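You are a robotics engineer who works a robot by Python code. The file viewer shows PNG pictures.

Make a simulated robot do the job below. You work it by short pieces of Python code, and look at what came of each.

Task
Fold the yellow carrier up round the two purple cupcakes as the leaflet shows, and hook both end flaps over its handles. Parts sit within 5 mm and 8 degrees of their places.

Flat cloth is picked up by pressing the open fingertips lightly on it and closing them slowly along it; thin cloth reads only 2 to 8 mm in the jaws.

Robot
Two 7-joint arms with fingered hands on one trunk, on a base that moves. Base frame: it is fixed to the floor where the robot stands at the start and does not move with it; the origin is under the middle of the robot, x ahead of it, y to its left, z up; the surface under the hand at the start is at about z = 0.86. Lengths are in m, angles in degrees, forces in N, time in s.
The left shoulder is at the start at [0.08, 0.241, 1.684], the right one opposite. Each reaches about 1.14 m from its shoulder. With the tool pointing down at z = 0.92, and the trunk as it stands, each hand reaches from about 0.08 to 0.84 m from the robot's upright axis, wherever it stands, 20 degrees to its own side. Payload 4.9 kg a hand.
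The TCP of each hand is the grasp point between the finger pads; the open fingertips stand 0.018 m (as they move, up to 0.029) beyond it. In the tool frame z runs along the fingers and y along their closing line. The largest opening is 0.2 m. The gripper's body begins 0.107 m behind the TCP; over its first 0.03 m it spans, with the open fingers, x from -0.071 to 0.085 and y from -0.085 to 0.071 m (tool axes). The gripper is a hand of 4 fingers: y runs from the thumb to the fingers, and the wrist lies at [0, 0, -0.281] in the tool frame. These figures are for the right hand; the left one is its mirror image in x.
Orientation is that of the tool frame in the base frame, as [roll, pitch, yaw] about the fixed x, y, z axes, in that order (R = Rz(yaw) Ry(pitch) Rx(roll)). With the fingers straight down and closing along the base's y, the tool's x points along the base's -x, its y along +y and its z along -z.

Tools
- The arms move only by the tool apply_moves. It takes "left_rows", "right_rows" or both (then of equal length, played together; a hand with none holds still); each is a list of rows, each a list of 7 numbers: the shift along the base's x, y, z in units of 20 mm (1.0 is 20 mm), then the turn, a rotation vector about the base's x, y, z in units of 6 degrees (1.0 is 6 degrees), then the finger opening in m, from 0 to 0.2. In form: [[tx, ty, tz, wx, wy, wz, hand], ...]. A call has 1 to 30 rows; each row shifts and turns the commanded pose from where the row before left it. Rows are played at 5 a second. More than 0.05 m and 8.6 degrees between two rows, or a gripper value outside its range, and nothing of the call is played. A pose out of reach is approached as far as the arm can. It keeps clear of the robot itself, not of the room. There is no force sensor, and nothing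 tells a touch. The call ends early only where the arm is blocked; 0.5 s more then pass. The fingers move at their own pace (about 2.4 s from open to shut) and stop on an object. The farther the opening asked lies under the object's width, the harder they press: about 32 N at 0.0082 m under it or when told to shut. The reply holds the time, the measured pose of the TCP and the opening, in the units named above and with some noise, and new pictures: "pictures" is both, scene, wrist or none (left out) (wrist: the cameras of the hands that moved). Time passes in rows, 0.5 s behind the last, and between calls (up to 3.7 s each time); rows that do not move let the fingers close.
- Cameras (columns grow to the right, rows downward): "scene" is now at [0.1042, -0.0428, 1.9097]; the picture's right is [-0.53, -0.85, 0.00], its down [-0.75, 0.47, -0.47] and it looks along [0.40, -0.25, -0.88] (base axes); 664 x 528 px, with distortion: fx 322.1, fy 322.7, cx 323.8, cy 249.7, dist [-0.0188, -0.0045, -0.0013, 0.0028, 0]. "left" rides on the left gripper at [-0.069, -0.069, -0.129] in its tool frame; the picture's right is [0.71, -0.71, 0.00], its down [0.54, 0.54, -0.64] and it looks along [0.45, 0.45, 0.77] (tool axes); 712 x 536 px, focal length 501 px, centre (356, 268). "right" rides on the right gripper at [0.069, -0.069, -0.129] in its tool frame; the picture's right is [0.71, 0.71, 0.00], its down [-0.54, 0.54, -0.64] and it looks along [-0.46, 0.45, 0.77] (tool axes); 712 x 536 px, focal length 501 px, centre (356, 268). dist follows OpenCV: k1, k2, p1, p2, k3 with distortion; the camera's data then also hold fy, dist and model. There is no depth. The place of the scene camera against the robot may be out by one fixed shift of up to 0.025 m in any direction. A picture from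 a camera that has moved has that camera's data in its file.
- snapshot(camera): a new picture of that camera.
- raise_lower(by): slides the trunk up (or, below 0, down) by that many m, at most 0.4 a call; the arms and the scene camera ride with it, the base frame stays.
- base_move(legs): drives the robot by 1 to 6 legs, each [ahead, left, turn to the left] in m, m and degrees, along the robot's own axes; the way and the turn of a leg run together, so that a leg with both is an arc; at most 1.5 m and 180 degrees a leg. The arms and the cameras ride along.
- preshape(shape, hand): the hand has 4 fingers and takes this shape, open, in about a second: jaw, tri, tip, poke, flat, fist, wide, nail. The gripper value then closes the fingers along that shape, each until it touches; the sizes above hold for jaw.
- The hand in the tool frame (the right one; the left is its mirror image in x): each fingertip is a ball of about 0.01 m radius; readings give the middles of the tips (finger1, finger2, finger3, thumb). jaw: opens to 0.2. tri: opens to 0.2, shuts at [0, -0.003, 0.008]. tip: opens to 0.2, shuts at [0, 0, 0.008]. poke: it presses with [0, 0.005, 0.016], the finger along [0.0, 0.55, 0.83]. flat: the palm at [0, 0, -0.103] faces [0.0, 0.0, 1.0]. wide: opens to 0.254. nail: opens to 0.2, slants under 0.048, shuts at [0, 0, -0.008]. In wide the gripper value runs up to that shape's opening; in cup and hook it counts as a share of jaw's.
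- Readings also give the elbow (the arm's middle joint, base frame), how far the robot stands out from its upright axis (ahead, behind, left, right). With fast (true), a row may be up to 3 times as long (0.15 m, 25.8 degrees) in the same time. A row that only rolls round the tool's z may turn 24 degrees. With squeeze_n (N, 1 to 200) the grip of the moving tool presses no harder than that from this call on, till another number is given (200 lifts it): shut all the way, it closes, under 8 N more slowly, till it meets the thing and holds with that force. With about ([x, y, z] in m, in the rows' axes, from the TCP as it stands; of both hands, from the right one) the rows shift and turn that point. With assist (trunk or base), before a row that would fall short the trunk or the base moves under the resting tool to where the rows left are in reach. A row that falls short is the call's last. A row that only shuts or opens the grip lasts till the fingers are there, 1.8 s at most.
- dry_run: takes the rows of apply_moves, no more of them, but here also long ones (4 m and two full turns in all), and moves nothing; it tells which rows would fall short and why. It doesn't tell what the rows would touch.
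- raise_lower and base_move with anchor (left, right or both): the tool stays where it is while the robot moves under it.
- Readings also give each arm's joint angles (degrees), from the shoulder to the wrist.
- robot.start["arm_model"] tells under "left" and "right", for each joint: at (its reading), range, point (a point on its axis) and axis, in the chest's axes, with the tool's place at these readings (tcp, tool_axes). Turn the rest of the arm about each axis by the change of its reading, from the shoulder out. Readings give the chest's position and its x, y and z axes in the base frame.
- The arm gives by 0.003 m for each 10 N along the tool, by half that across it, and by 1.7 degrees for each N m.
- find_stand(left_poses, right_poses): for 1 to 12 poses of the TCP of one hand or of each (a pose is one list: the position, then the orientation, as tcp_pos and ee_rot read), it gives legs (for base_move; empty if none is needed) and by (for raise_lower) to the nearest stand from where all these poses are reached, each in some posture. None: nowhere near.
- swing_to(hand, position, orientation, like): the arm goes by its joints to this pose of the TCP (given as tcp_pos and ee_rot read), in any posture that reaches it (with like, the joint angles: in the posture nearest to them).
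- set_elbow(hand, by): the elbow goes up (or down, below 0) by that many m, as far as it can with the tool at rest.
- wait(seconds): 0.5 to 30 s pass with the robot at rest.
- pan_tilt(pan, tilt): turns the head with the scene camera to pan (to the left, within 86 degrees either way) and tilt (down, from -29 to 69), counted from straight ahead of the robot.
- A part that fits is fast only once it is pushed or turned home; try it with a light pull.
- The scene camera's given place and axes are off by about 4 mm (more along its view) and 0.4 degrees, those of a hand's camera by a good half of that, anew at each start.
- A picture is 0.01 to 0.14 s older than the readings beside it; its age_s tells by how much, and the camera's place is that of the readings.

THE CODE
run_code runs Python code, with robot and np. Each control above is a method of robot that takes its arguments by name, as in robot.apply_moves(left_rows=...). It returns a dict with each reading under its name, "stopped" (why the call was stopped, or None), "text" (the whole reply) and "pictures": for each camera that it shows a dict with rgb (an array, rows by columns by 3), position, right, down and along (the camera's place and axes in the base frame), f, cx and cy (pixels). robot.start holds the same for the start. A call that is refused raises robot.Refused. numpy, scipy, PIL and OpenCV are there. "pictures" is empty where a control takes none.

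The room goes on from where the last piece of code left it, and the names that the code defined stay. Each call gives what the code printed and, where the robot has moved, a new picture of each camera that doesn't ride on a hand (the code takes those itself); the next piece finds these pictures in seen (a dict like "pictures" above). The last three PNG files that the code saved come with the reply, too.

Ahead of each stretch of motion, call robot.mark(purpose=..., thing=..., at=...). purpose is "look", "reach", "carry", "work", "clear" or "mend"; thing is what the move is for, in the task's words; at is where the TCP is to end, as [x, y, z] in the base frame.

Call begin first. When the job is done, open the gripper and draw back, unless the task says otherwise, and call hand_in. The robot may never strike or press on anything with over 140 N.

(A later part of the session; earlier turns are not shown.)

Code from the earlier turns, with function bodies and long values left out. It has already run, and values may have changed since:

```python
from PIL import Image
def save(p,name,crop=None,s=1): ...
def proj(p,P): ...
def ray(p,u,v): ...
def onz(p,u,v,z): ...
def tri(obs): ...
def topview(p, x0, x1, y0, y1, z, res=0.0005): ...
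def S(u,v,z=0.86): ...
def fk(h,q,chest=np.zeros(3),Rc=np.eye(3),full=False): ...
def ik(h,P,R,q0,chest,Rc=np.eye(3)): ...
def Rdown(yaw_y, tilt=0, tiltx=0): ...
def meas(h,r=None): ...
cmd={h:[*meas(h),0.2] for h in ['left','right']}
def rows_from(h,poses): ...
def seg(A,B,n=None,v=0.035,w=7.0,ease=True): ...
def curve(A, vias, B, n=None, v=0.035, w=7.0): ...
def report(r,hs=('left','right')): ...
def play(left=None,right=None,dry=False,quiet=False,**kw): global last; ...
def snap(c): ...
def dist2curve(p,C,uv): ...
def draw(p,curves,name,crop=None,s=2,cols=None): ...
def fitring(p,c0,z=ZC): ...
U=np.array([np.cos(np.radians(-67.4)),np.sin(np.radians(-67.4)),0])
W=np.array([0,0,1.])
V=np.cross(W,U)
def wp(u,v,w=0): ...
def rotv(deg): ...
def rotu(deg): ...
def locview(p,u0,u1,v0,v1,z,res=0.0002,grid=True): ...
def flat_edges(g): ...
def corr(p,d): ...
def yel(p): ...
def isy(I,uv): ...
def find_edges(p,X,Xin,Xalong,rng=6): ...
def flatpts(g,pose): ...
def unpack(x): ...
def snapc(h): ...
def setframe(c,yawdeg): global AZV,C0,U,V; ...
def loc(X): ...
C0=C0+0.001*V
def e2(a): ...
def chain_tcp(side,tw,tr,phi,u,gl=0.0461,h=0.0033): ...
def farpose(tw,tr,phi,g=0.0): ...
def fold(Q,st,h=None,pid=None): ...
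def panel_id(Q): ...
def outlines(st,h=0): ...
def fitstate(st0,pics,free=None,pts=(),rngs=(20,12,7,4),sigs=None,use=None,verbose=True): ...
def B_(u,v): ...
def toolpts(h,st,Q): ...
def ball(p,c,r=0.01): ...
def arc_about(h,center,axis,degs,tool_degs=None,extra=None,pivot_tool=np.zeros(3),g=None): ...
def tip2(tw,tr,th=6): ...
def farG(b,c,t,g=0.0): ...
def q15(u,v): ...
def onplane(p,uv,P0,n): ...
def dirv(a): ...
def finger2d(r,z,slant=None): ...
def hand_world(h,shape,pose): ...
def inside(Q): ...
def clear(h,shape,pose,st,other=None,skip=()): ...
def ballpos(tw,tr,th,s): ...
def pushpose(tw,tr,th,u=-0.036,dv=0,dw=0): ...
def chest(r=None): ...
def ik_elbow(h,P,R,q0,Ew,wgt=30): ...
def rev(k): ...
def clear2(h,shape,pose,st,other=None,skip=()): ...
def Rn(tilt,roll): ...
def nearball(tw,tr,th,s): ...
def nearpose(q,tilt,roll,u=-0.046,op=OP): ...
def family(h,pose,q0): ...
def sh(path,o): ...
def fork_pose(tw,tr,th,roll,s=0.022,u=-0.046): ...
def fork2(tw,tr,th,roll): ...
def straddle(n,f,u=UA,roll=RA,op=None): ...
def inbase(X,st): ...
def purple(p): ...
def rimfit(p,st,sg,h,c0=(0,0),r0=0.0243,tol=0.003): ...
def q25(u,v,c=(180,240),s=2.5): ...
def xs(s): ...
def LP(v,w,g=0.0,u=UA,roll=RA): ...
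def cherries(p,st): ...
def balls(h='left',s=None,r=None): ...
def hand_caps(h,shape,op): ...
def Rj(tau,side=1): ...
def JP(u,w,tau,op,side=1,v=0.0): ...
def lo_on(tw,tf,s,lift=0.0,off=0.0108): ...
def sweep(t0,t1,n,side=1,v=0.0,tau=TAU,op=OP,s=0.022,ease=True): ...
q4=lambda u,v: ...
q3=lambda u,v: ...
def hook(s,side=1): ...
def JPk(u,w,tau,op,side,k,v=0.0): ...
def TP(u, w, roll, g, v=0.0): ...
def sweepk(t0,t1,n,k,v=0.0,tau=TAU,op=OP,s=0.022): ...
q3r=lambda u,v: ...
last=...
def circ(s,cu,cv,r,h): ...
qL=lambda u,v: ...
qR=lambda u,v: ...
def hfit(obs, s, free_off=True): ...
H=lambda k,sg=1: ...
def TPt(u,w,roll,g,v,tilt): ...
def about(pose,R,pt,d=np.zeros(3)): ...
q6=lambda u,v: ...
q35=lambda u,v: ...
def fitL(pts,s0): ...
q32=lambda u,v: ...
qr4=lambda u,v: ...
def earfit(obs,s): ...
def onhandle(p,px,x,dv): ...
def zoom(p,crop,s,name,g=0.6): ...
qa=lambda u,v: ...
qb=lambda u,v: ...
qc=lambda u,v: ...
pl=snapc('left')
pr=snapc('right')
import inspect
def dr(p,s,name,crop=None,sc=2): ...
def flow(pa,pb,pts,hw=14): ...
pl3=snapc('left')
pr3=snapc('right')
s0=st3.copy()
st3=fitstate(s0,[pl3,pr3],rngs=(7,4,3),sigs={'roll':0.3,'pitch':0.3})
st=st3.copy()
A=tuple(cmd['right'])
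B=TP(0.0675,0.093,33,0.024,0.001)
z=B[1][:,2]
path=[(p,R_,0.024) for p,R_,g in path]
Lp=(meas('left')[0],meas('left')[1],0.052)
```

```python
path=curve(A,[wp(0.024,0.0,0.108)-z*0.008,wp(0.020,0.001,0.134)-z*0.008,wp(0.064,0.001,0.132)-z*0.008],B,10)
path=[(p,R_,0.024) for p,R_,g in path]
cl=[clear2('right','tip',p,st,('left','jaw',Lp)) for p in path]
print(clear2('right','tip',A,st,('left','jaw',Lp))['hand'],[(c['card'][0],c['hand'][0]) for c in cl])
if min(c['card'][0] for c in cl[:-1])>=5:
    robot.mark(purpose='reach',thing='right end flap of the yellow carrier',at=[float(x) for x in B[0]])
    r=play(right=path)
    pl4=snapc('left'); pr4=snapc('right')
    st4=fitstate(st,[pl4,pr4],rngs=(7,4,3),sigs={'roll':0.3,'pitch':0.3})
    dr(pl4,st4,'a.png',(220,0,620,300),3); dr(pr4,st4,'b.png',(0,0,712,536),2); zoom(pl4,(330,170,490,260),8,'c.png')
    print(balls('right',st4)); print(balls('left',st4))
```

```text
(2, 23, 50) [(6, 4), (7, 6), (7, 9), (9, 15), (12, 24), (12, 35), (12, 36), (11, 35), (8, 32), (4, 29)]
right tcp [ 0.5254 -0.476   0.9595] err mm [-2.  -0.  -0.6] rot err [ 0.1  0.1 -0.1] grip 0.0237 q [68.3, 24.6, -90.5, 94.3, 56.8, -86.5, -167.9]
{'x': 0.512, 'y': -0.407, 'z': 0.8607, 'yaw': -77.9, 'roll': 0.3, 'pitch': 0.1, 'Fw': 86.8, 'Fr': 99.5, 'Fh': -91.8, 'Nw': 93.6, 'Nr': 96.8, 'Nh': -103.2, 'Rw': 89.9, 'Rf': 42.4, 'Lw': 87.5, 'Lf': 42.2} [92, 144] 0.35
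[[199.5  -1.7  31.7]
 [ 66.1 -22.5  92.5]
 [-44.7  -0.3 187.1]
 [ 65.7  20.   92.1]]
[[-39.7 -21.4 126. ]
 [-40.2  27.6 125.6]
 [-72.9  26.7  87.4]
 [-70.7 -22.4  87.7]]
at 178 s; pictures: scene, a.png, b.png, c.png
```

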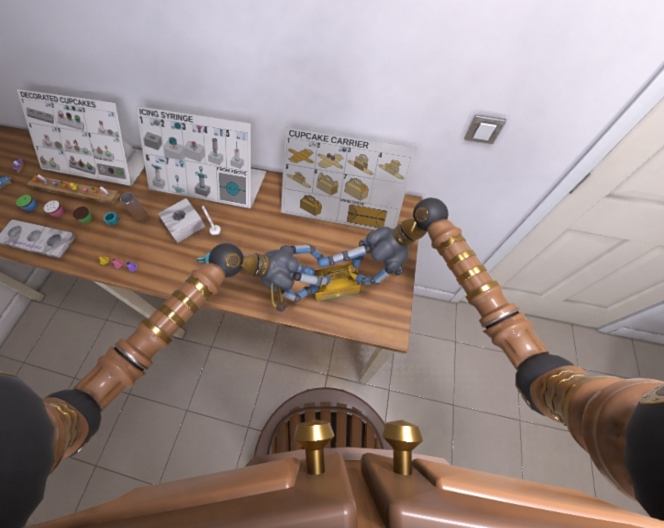

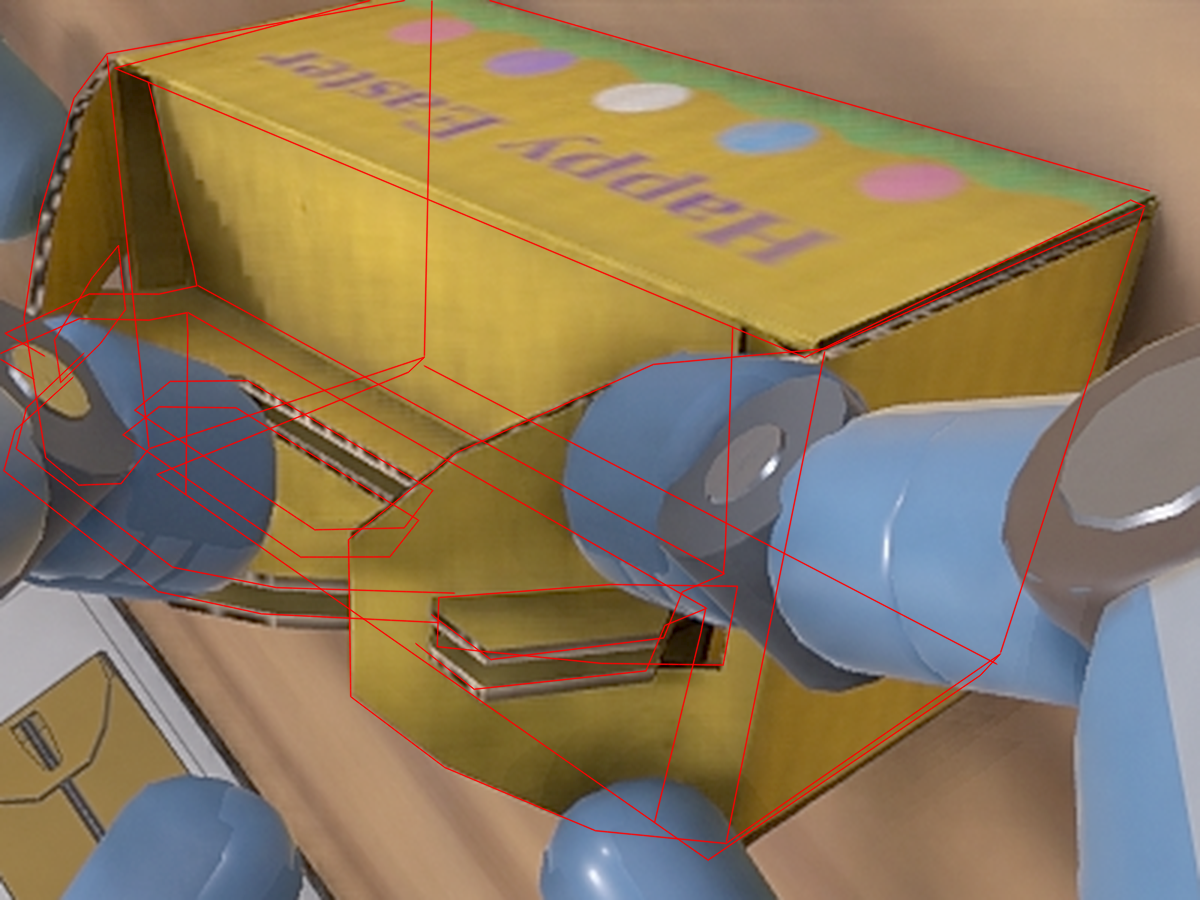

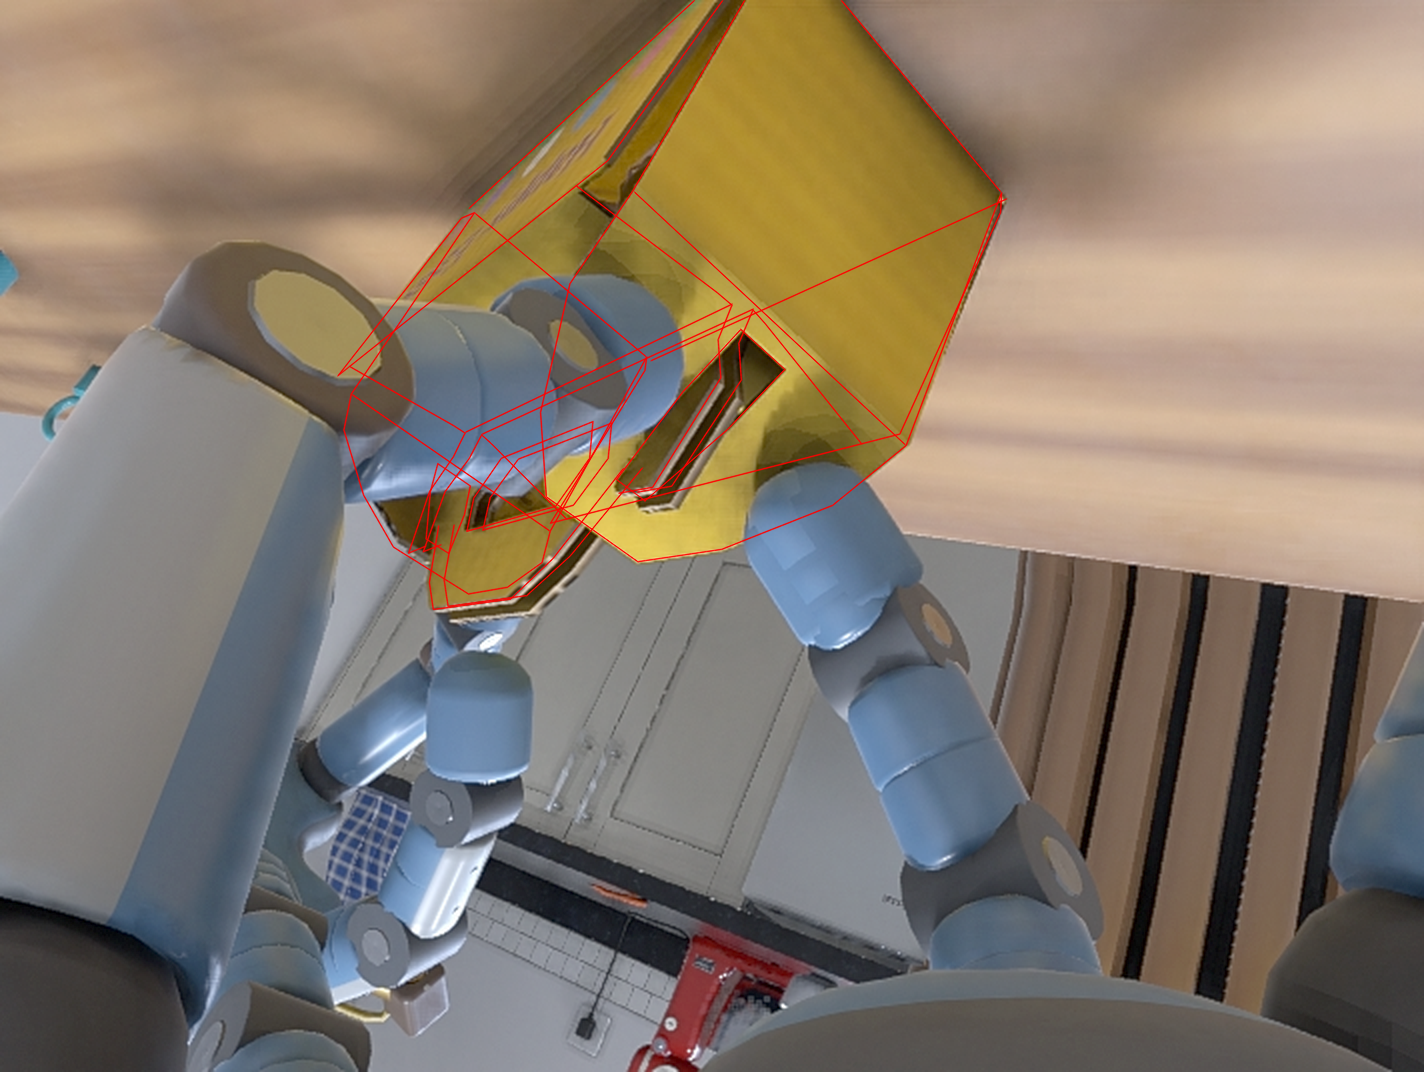

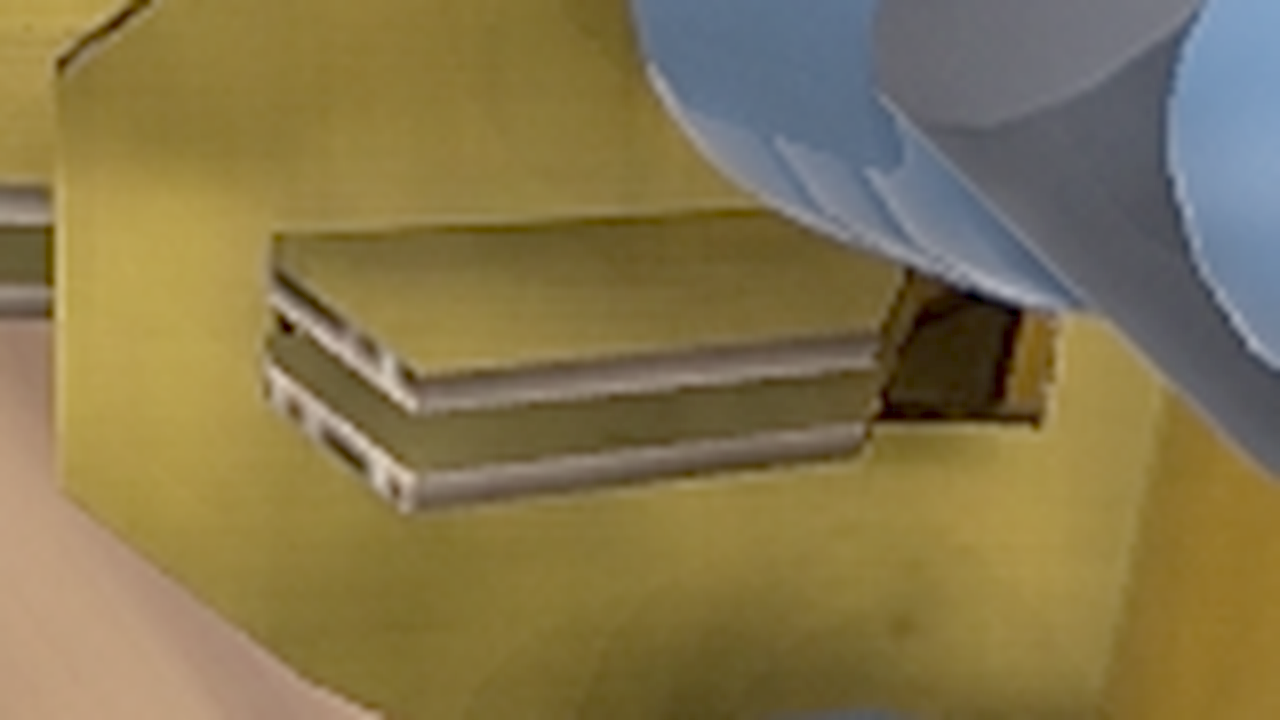

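```python
nR=0.74*U+0.67*W; nL=-0.76*U+0.65*W
AR=tuple(cmd['right']); AL=tuple(cmd['left'])
BR=(AR[0]-nR*0.006,AR[1],AR[2]); BL=(AL[0]-nL*0.005,AL[1],AL[2])
robot.mark(purpose='work',thing='both end flaps of the yellow carrier',at=[float(x) for x in BR[0]])
r=play(left=seg(AL,BL,5),right=seg(AR,BR,5))
pl5=snapc('left'); pr5=snapc('right')
st5=fitstate(st4,[pl5,pr5],rngs=(9,5,3),sigs={'roll':0.3,'pitch':0.3})
dr(pl5,st5,'a.png',(220,0,620,300),3); zoom(pr5,(270,150,430,290),7,'b.png'); zoom(pl5,(330,170,490,260),8,'c.png')
print(balls('right',st5)); print(balls('left',st5))
```

```text
left tcp [ 0.5    -0.348   0.9725] err mm [-1.4  3.6  3.1] rot err [0.1 0.2 0.3] grip 0.0522 q [-90.8, -30.6, 59.4, 102.5, 67.2, -53.6, -14.0]
right tcp [ 0.5258 -0.4748  0.959 ] err mm [-0.6 -3.2  2.9] rot err [-0.2 -0.2 -0.5] grip 0.0265 q [68.0, 24.6, -90.4, 94.1, 56.6, -86.2, -167.7]
{'x': 0.5126, 'y': -0.4069, 'z': 0.8599, 'yaw': -77.9, 'roll': 0.7, 'pitch': 0.1, 'Fw': 86.6, 'Fr': 98.7, 'Fh': -91.4, 'Nw': 93.2, 'Nr': 97.2, 'Nh': -102.9, 'Rw': 91.1, 'Rf': 41.7, 'Lw': 88.7, 'Lf': 38.8} [87, 141] 0.34
[[199.1  -2.6  31.7]
 [ 65.9 -21.8  92.6]
 [-45.7   0.9 183.7]
 [ 65.6  20.2  93. ]]
[[-37.9 -22.3 126.3]
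 [-38.4  26.7 125.5]
 [-71.5  25.4  87.6]
 [-69.1 -23.6  88.3]]
at 180 s; pictures: scene, a.png, b.png, c.png
```

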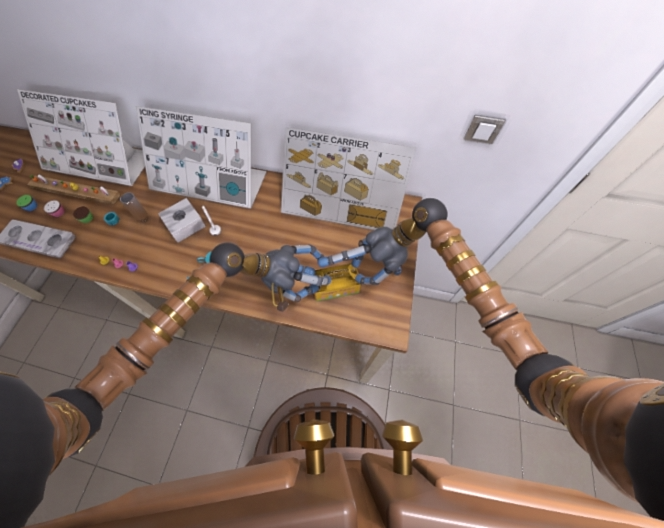

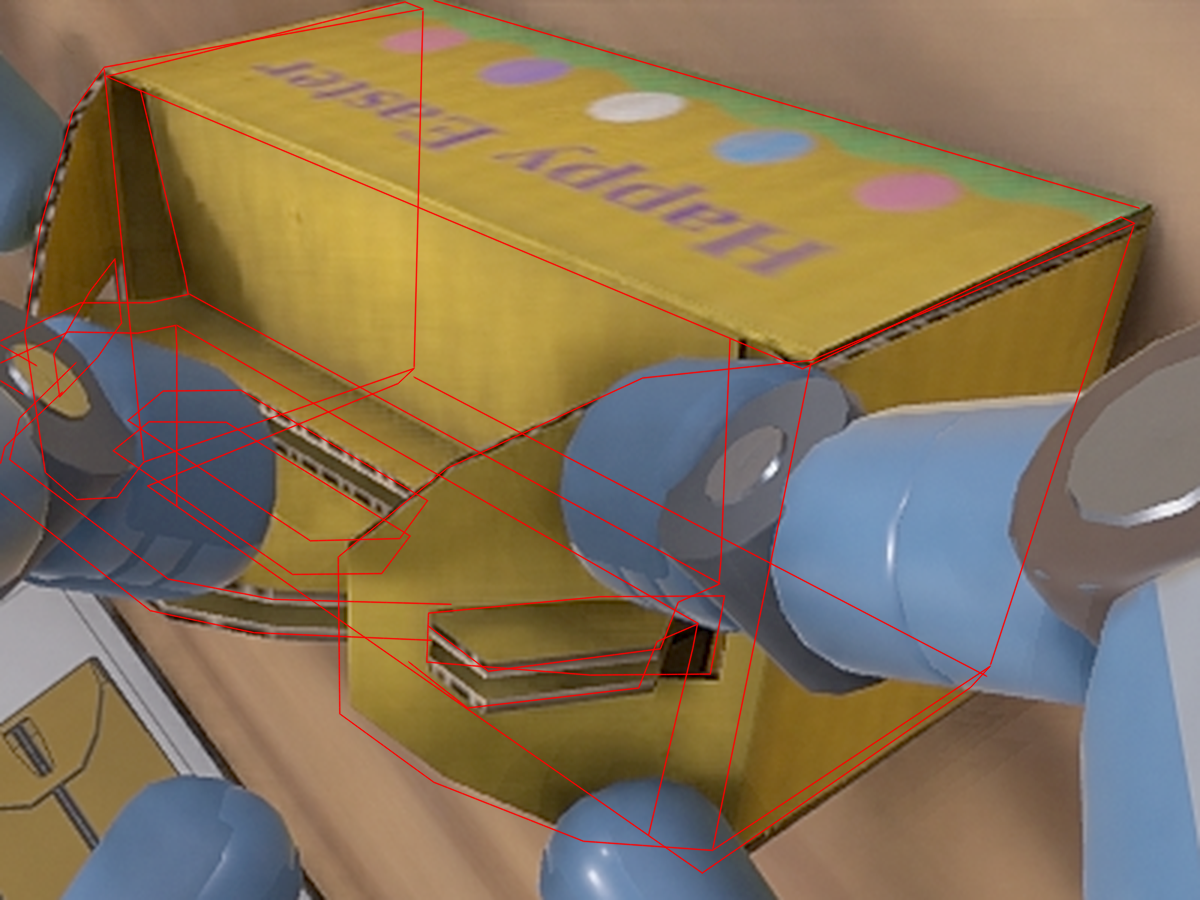

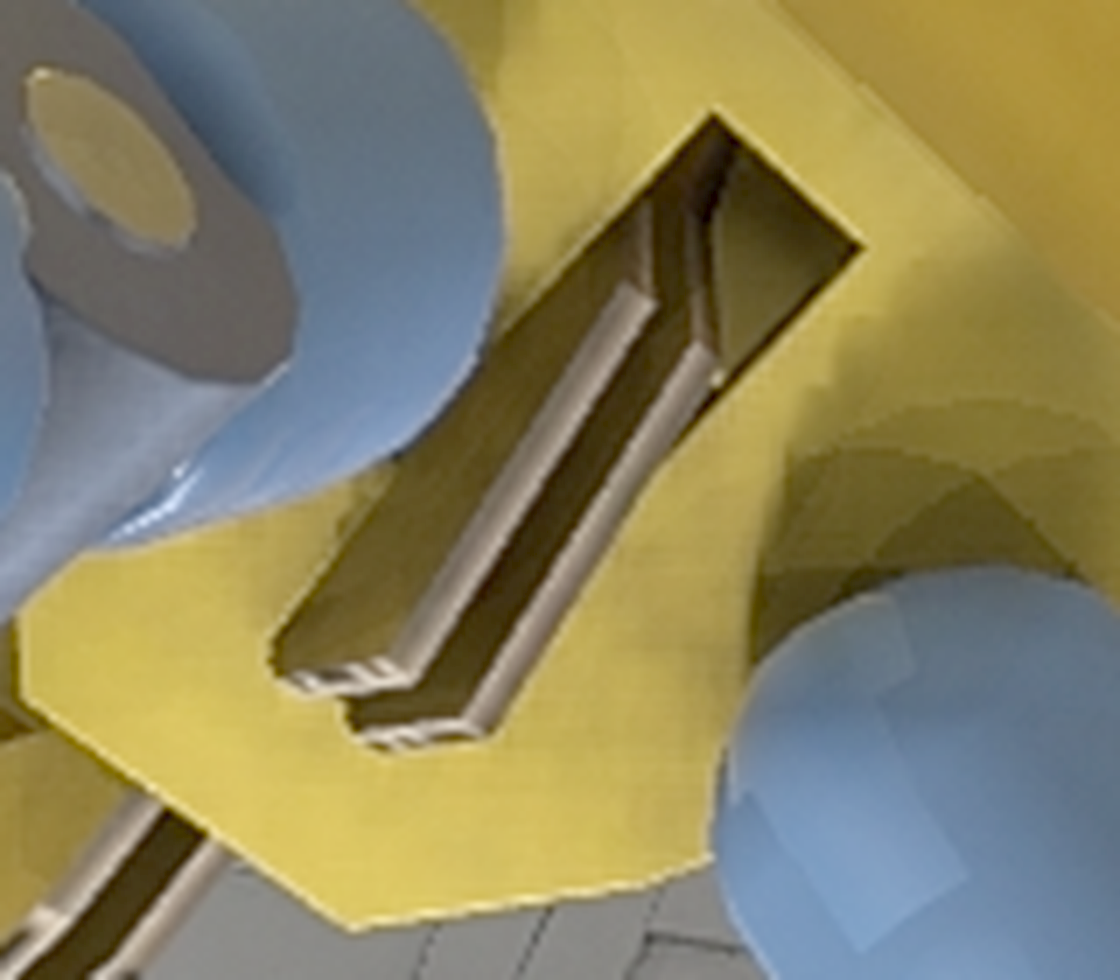

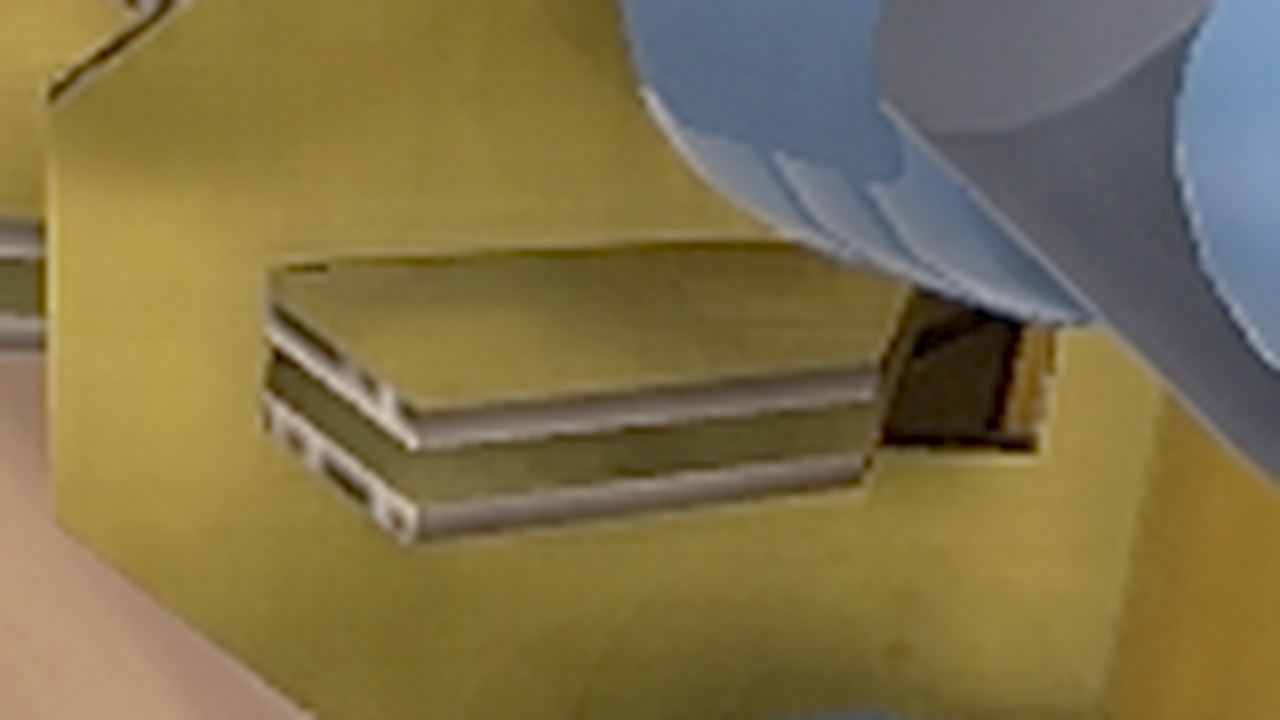

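```python
def multi(items,name,cols=None):
    ims=[]
    for p,crop,s in items:
        im=Image.fromarray(p['rgb']).crop(crop); im=im.resize((im.width*s,im.height*s),Image.LANCZOS); ims.append((255*(np.array(im)/255.)**0.6).astype(np.uint8))
    cols=cols or len(ims); h=max(i.shape[0] for i in ims); w=max(i.shape[1] for i in ims); rows=int(np.ceil(len(ims)/cols))
    out=np.zeros((h*rows,w*cols,3),np.uint8)
    for k,i in enumerate(ims): out[(k//cols)*h:(k//cols)*h+i.shape[0],(k%cols)*w:(k%cols)*w+i.shape[1]]=i
    Image.fromarray(out).save(name)
multi([(p,(352,190,402,245),14) for p in (pl,pl3,pl4,pl5)],'a.png',2)
multi([(p,(298,228,348,268),14) for p in (pr4,pr5)]+[(pr3,(455,150,505,190),14),(pr,(455,150,505,190),14)],'b.png',2)
multi([(p,(240,10,290,50),14) for p in (pl4,pl5)]+[(p,(460,95,510,135),14) for p in (pl4,pl5)],'c.png',2)
print(last['right_fingertips'],last['left_fingertips'])
```

```text
[[0.1459, 0.0006, -0.0136], [0.0012, 0.0216, 0.0073], [-0.1423, 0.0008, -0.009], [0.0002, -0.0204, 0.007]] [[-0.0345, 0.0, 0.0082], [0.0, 0.0348, 0.0085], [0.0355, -0.0008, 0.0076], [0.0002, -0.0349, 0.0088]]
at 180 s; pictures: a.png, b.png, c.png
```

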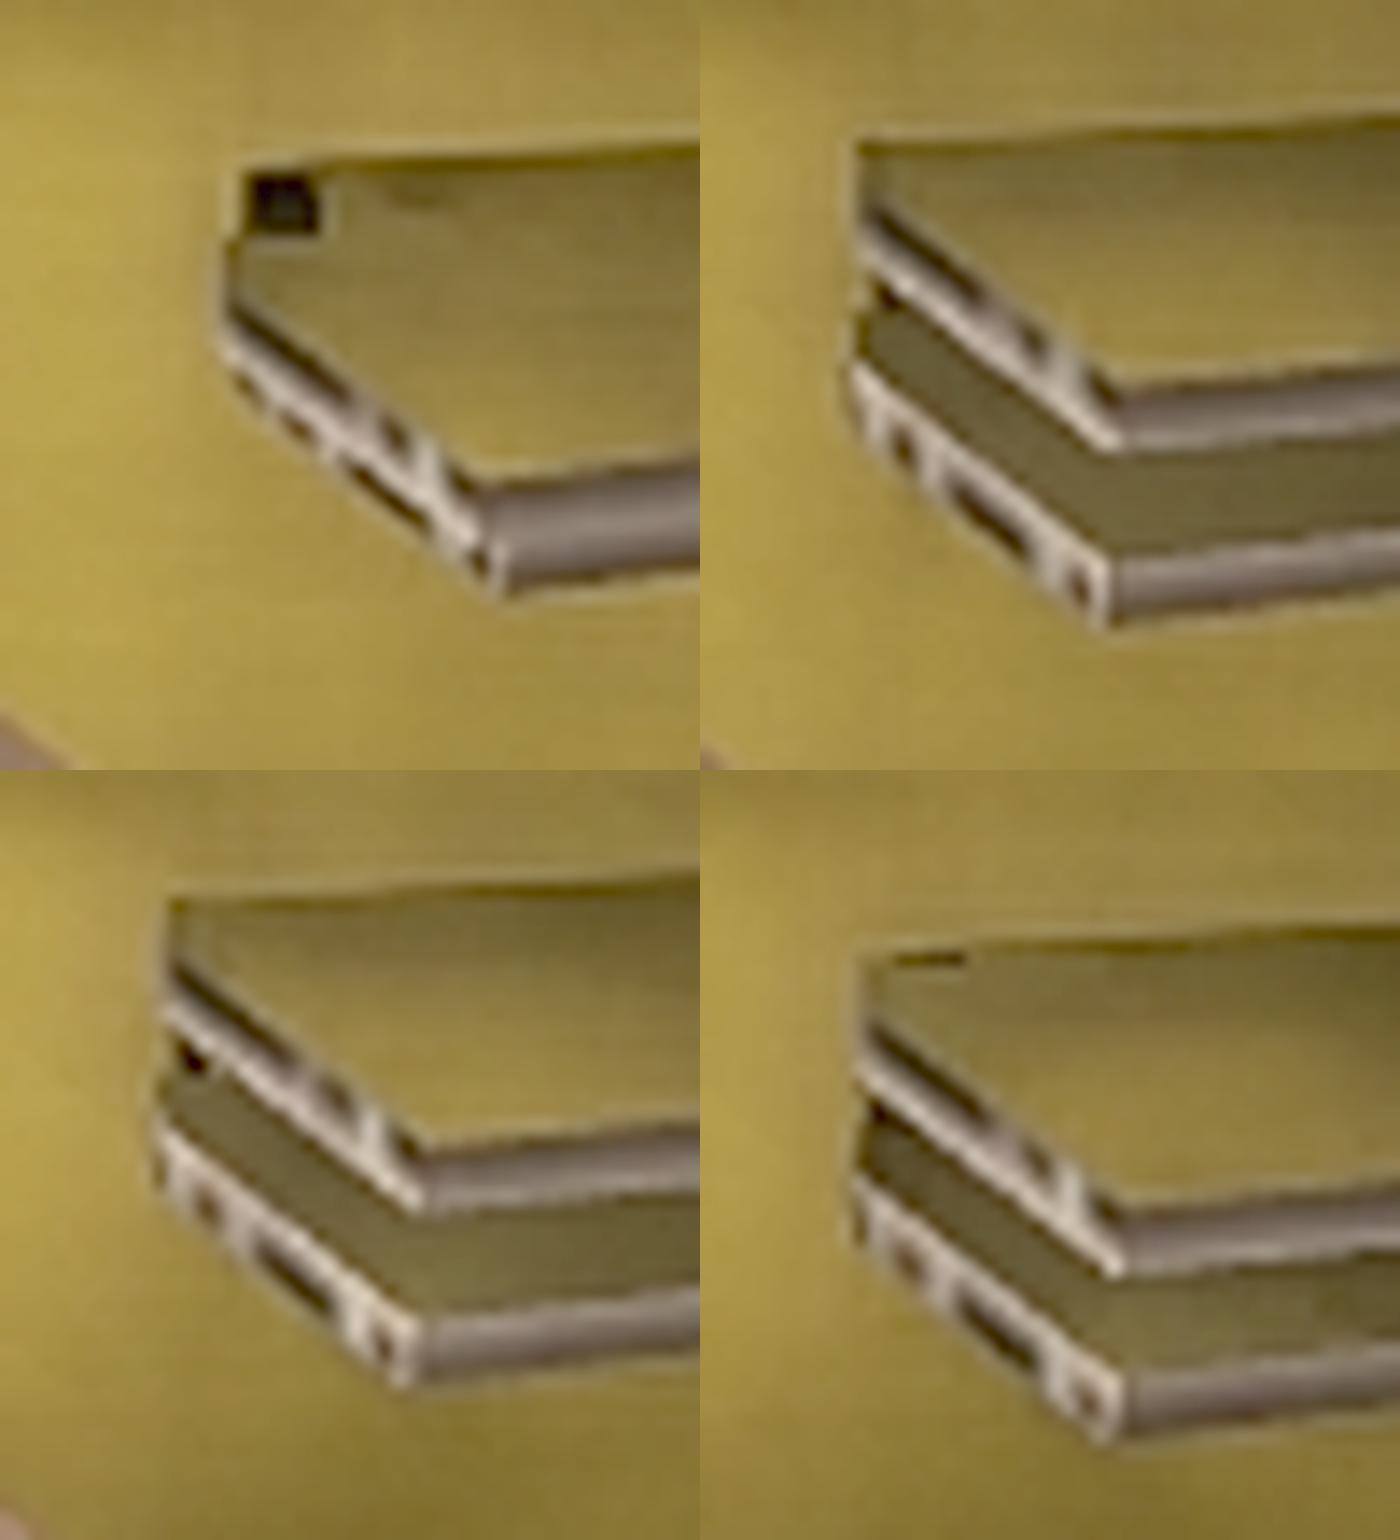

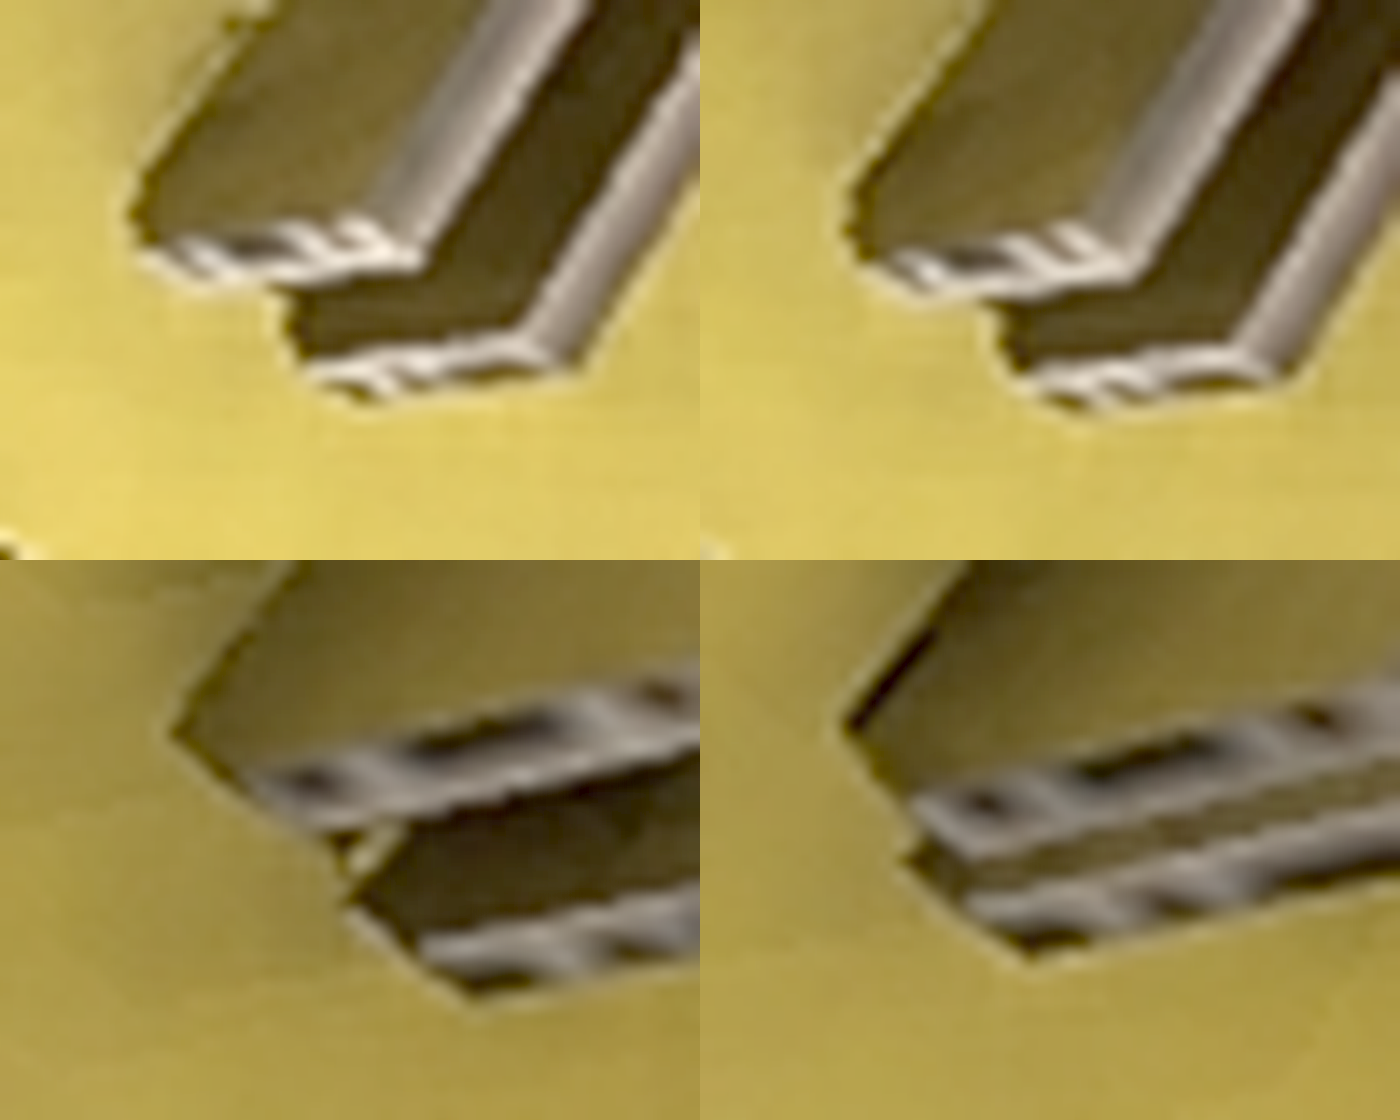

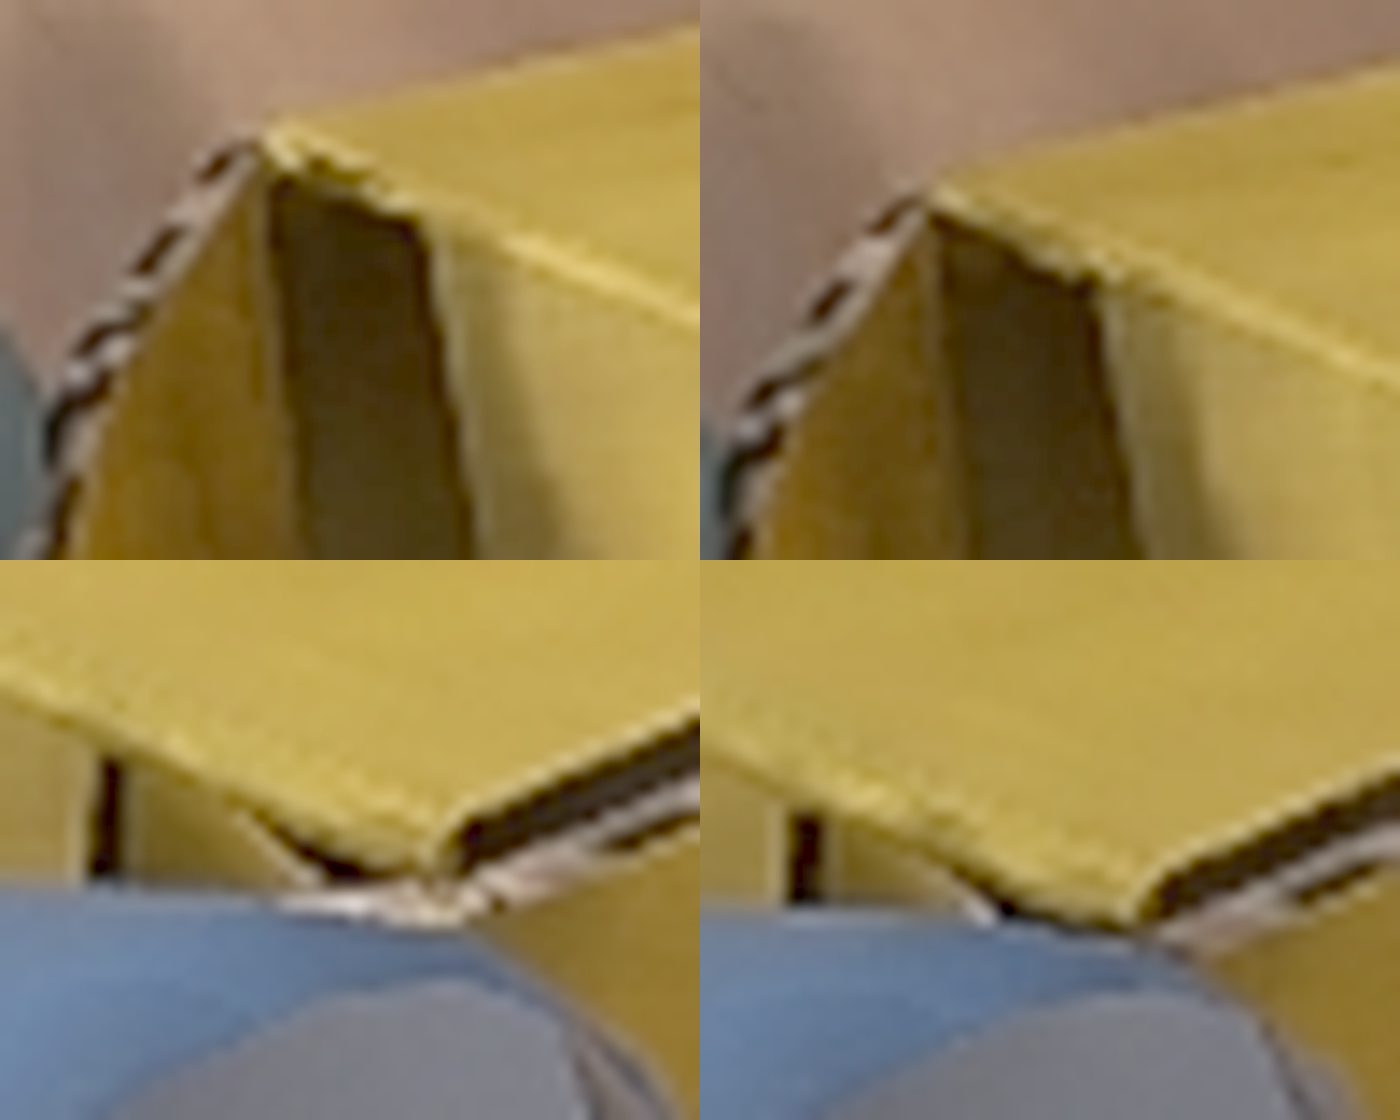

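```python
AR=tuple(cmd['right']); AL=tuple(cmd['left'])
BR=(AR[0]+nR*0.012,AR[1],AR[2]); BL=(AL[0]+nL*0.012,AL[1],AL[2])
robot.mark(purpose='clear',thing='both end flaps of the yellow carrier',at=[float(x) for x in BR[0]])
r=play(left=seg(AL,BL,8),right=seg(AR,BR,8))
pl6=snapc('left'); pr6=snapc('right')
st6=fitstate(st4,[pl6,pr6],rngs=(14,9,5,3),sigs={'roll':0.3,'pitch':0.3})
dr(pl6,st6,'a.png',(220,0,620,300),3); dr(pr6,st6,'b.png',(150,0,550,330),3); zoom(pl6,(330,160,490,250),8,'c.png')
print(balls('right',st6)); print(balls('left',st6)); hook(st6,1)
```

```text
left tcp [ 0.4983 -0.3407  0.9803] err mm [-1.2  2.   3.1] rot err [-0.2  0.   0.3] grip 0.0515 q [-89.6, -31.4, 59.0, 103.5, 68.1, -53.8, -14.4]
right tcp [ 0.527  -0.4801  0.9643] err mm [-1.3  0.2  0.2] rot err [-0.3  0.  -0.1] grip 0.0234 q [68.3, 25.0, -90.3, 94.7, 57.0, -86.9, -167.7]
{'x': 0.5126, 'y': -0.4053, 'z': 0.8604, 'yaw': -76.9, 'roll': 0.4, 'pitch': 0.1, 'Fw': 86.7, 'Fr': 108.0, 'Fh': -91.8, 'Nw': 92.6, 'Nr': 97.7, 'Nh': -99.5, 'Rw': 89.4, 'Rf': 44.3, 'Lw': 87.6, 'Lf': 42.3} [93, 126] 0.28
[[206.1  -6.   37.1]
 [ 71.5 -23.4  97.5]
 [-40.1   0.7 193.9]
 [ 72.1  19.6  96.8]]
[[-44.6 -22.8 133.5]
 [-44.2  26.2 133. ]
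 [-75.6  26.8  94.2]
 [-76.7 -24.   94.9]]
hinge [70.9 66.9] slot lo [67.7 70.3] slot end [43.8 95.3] tip [ 36.6 102.8]
  barb [46.5 93.3] notch [44.3 87.8] h1 [ 31.  104.4]
  barb [46.5 96.8] notch [44.3 91.2] h1 [ 31.  108.3]
at 182 s; pictures: scene, a.png, b.png, c.png
```

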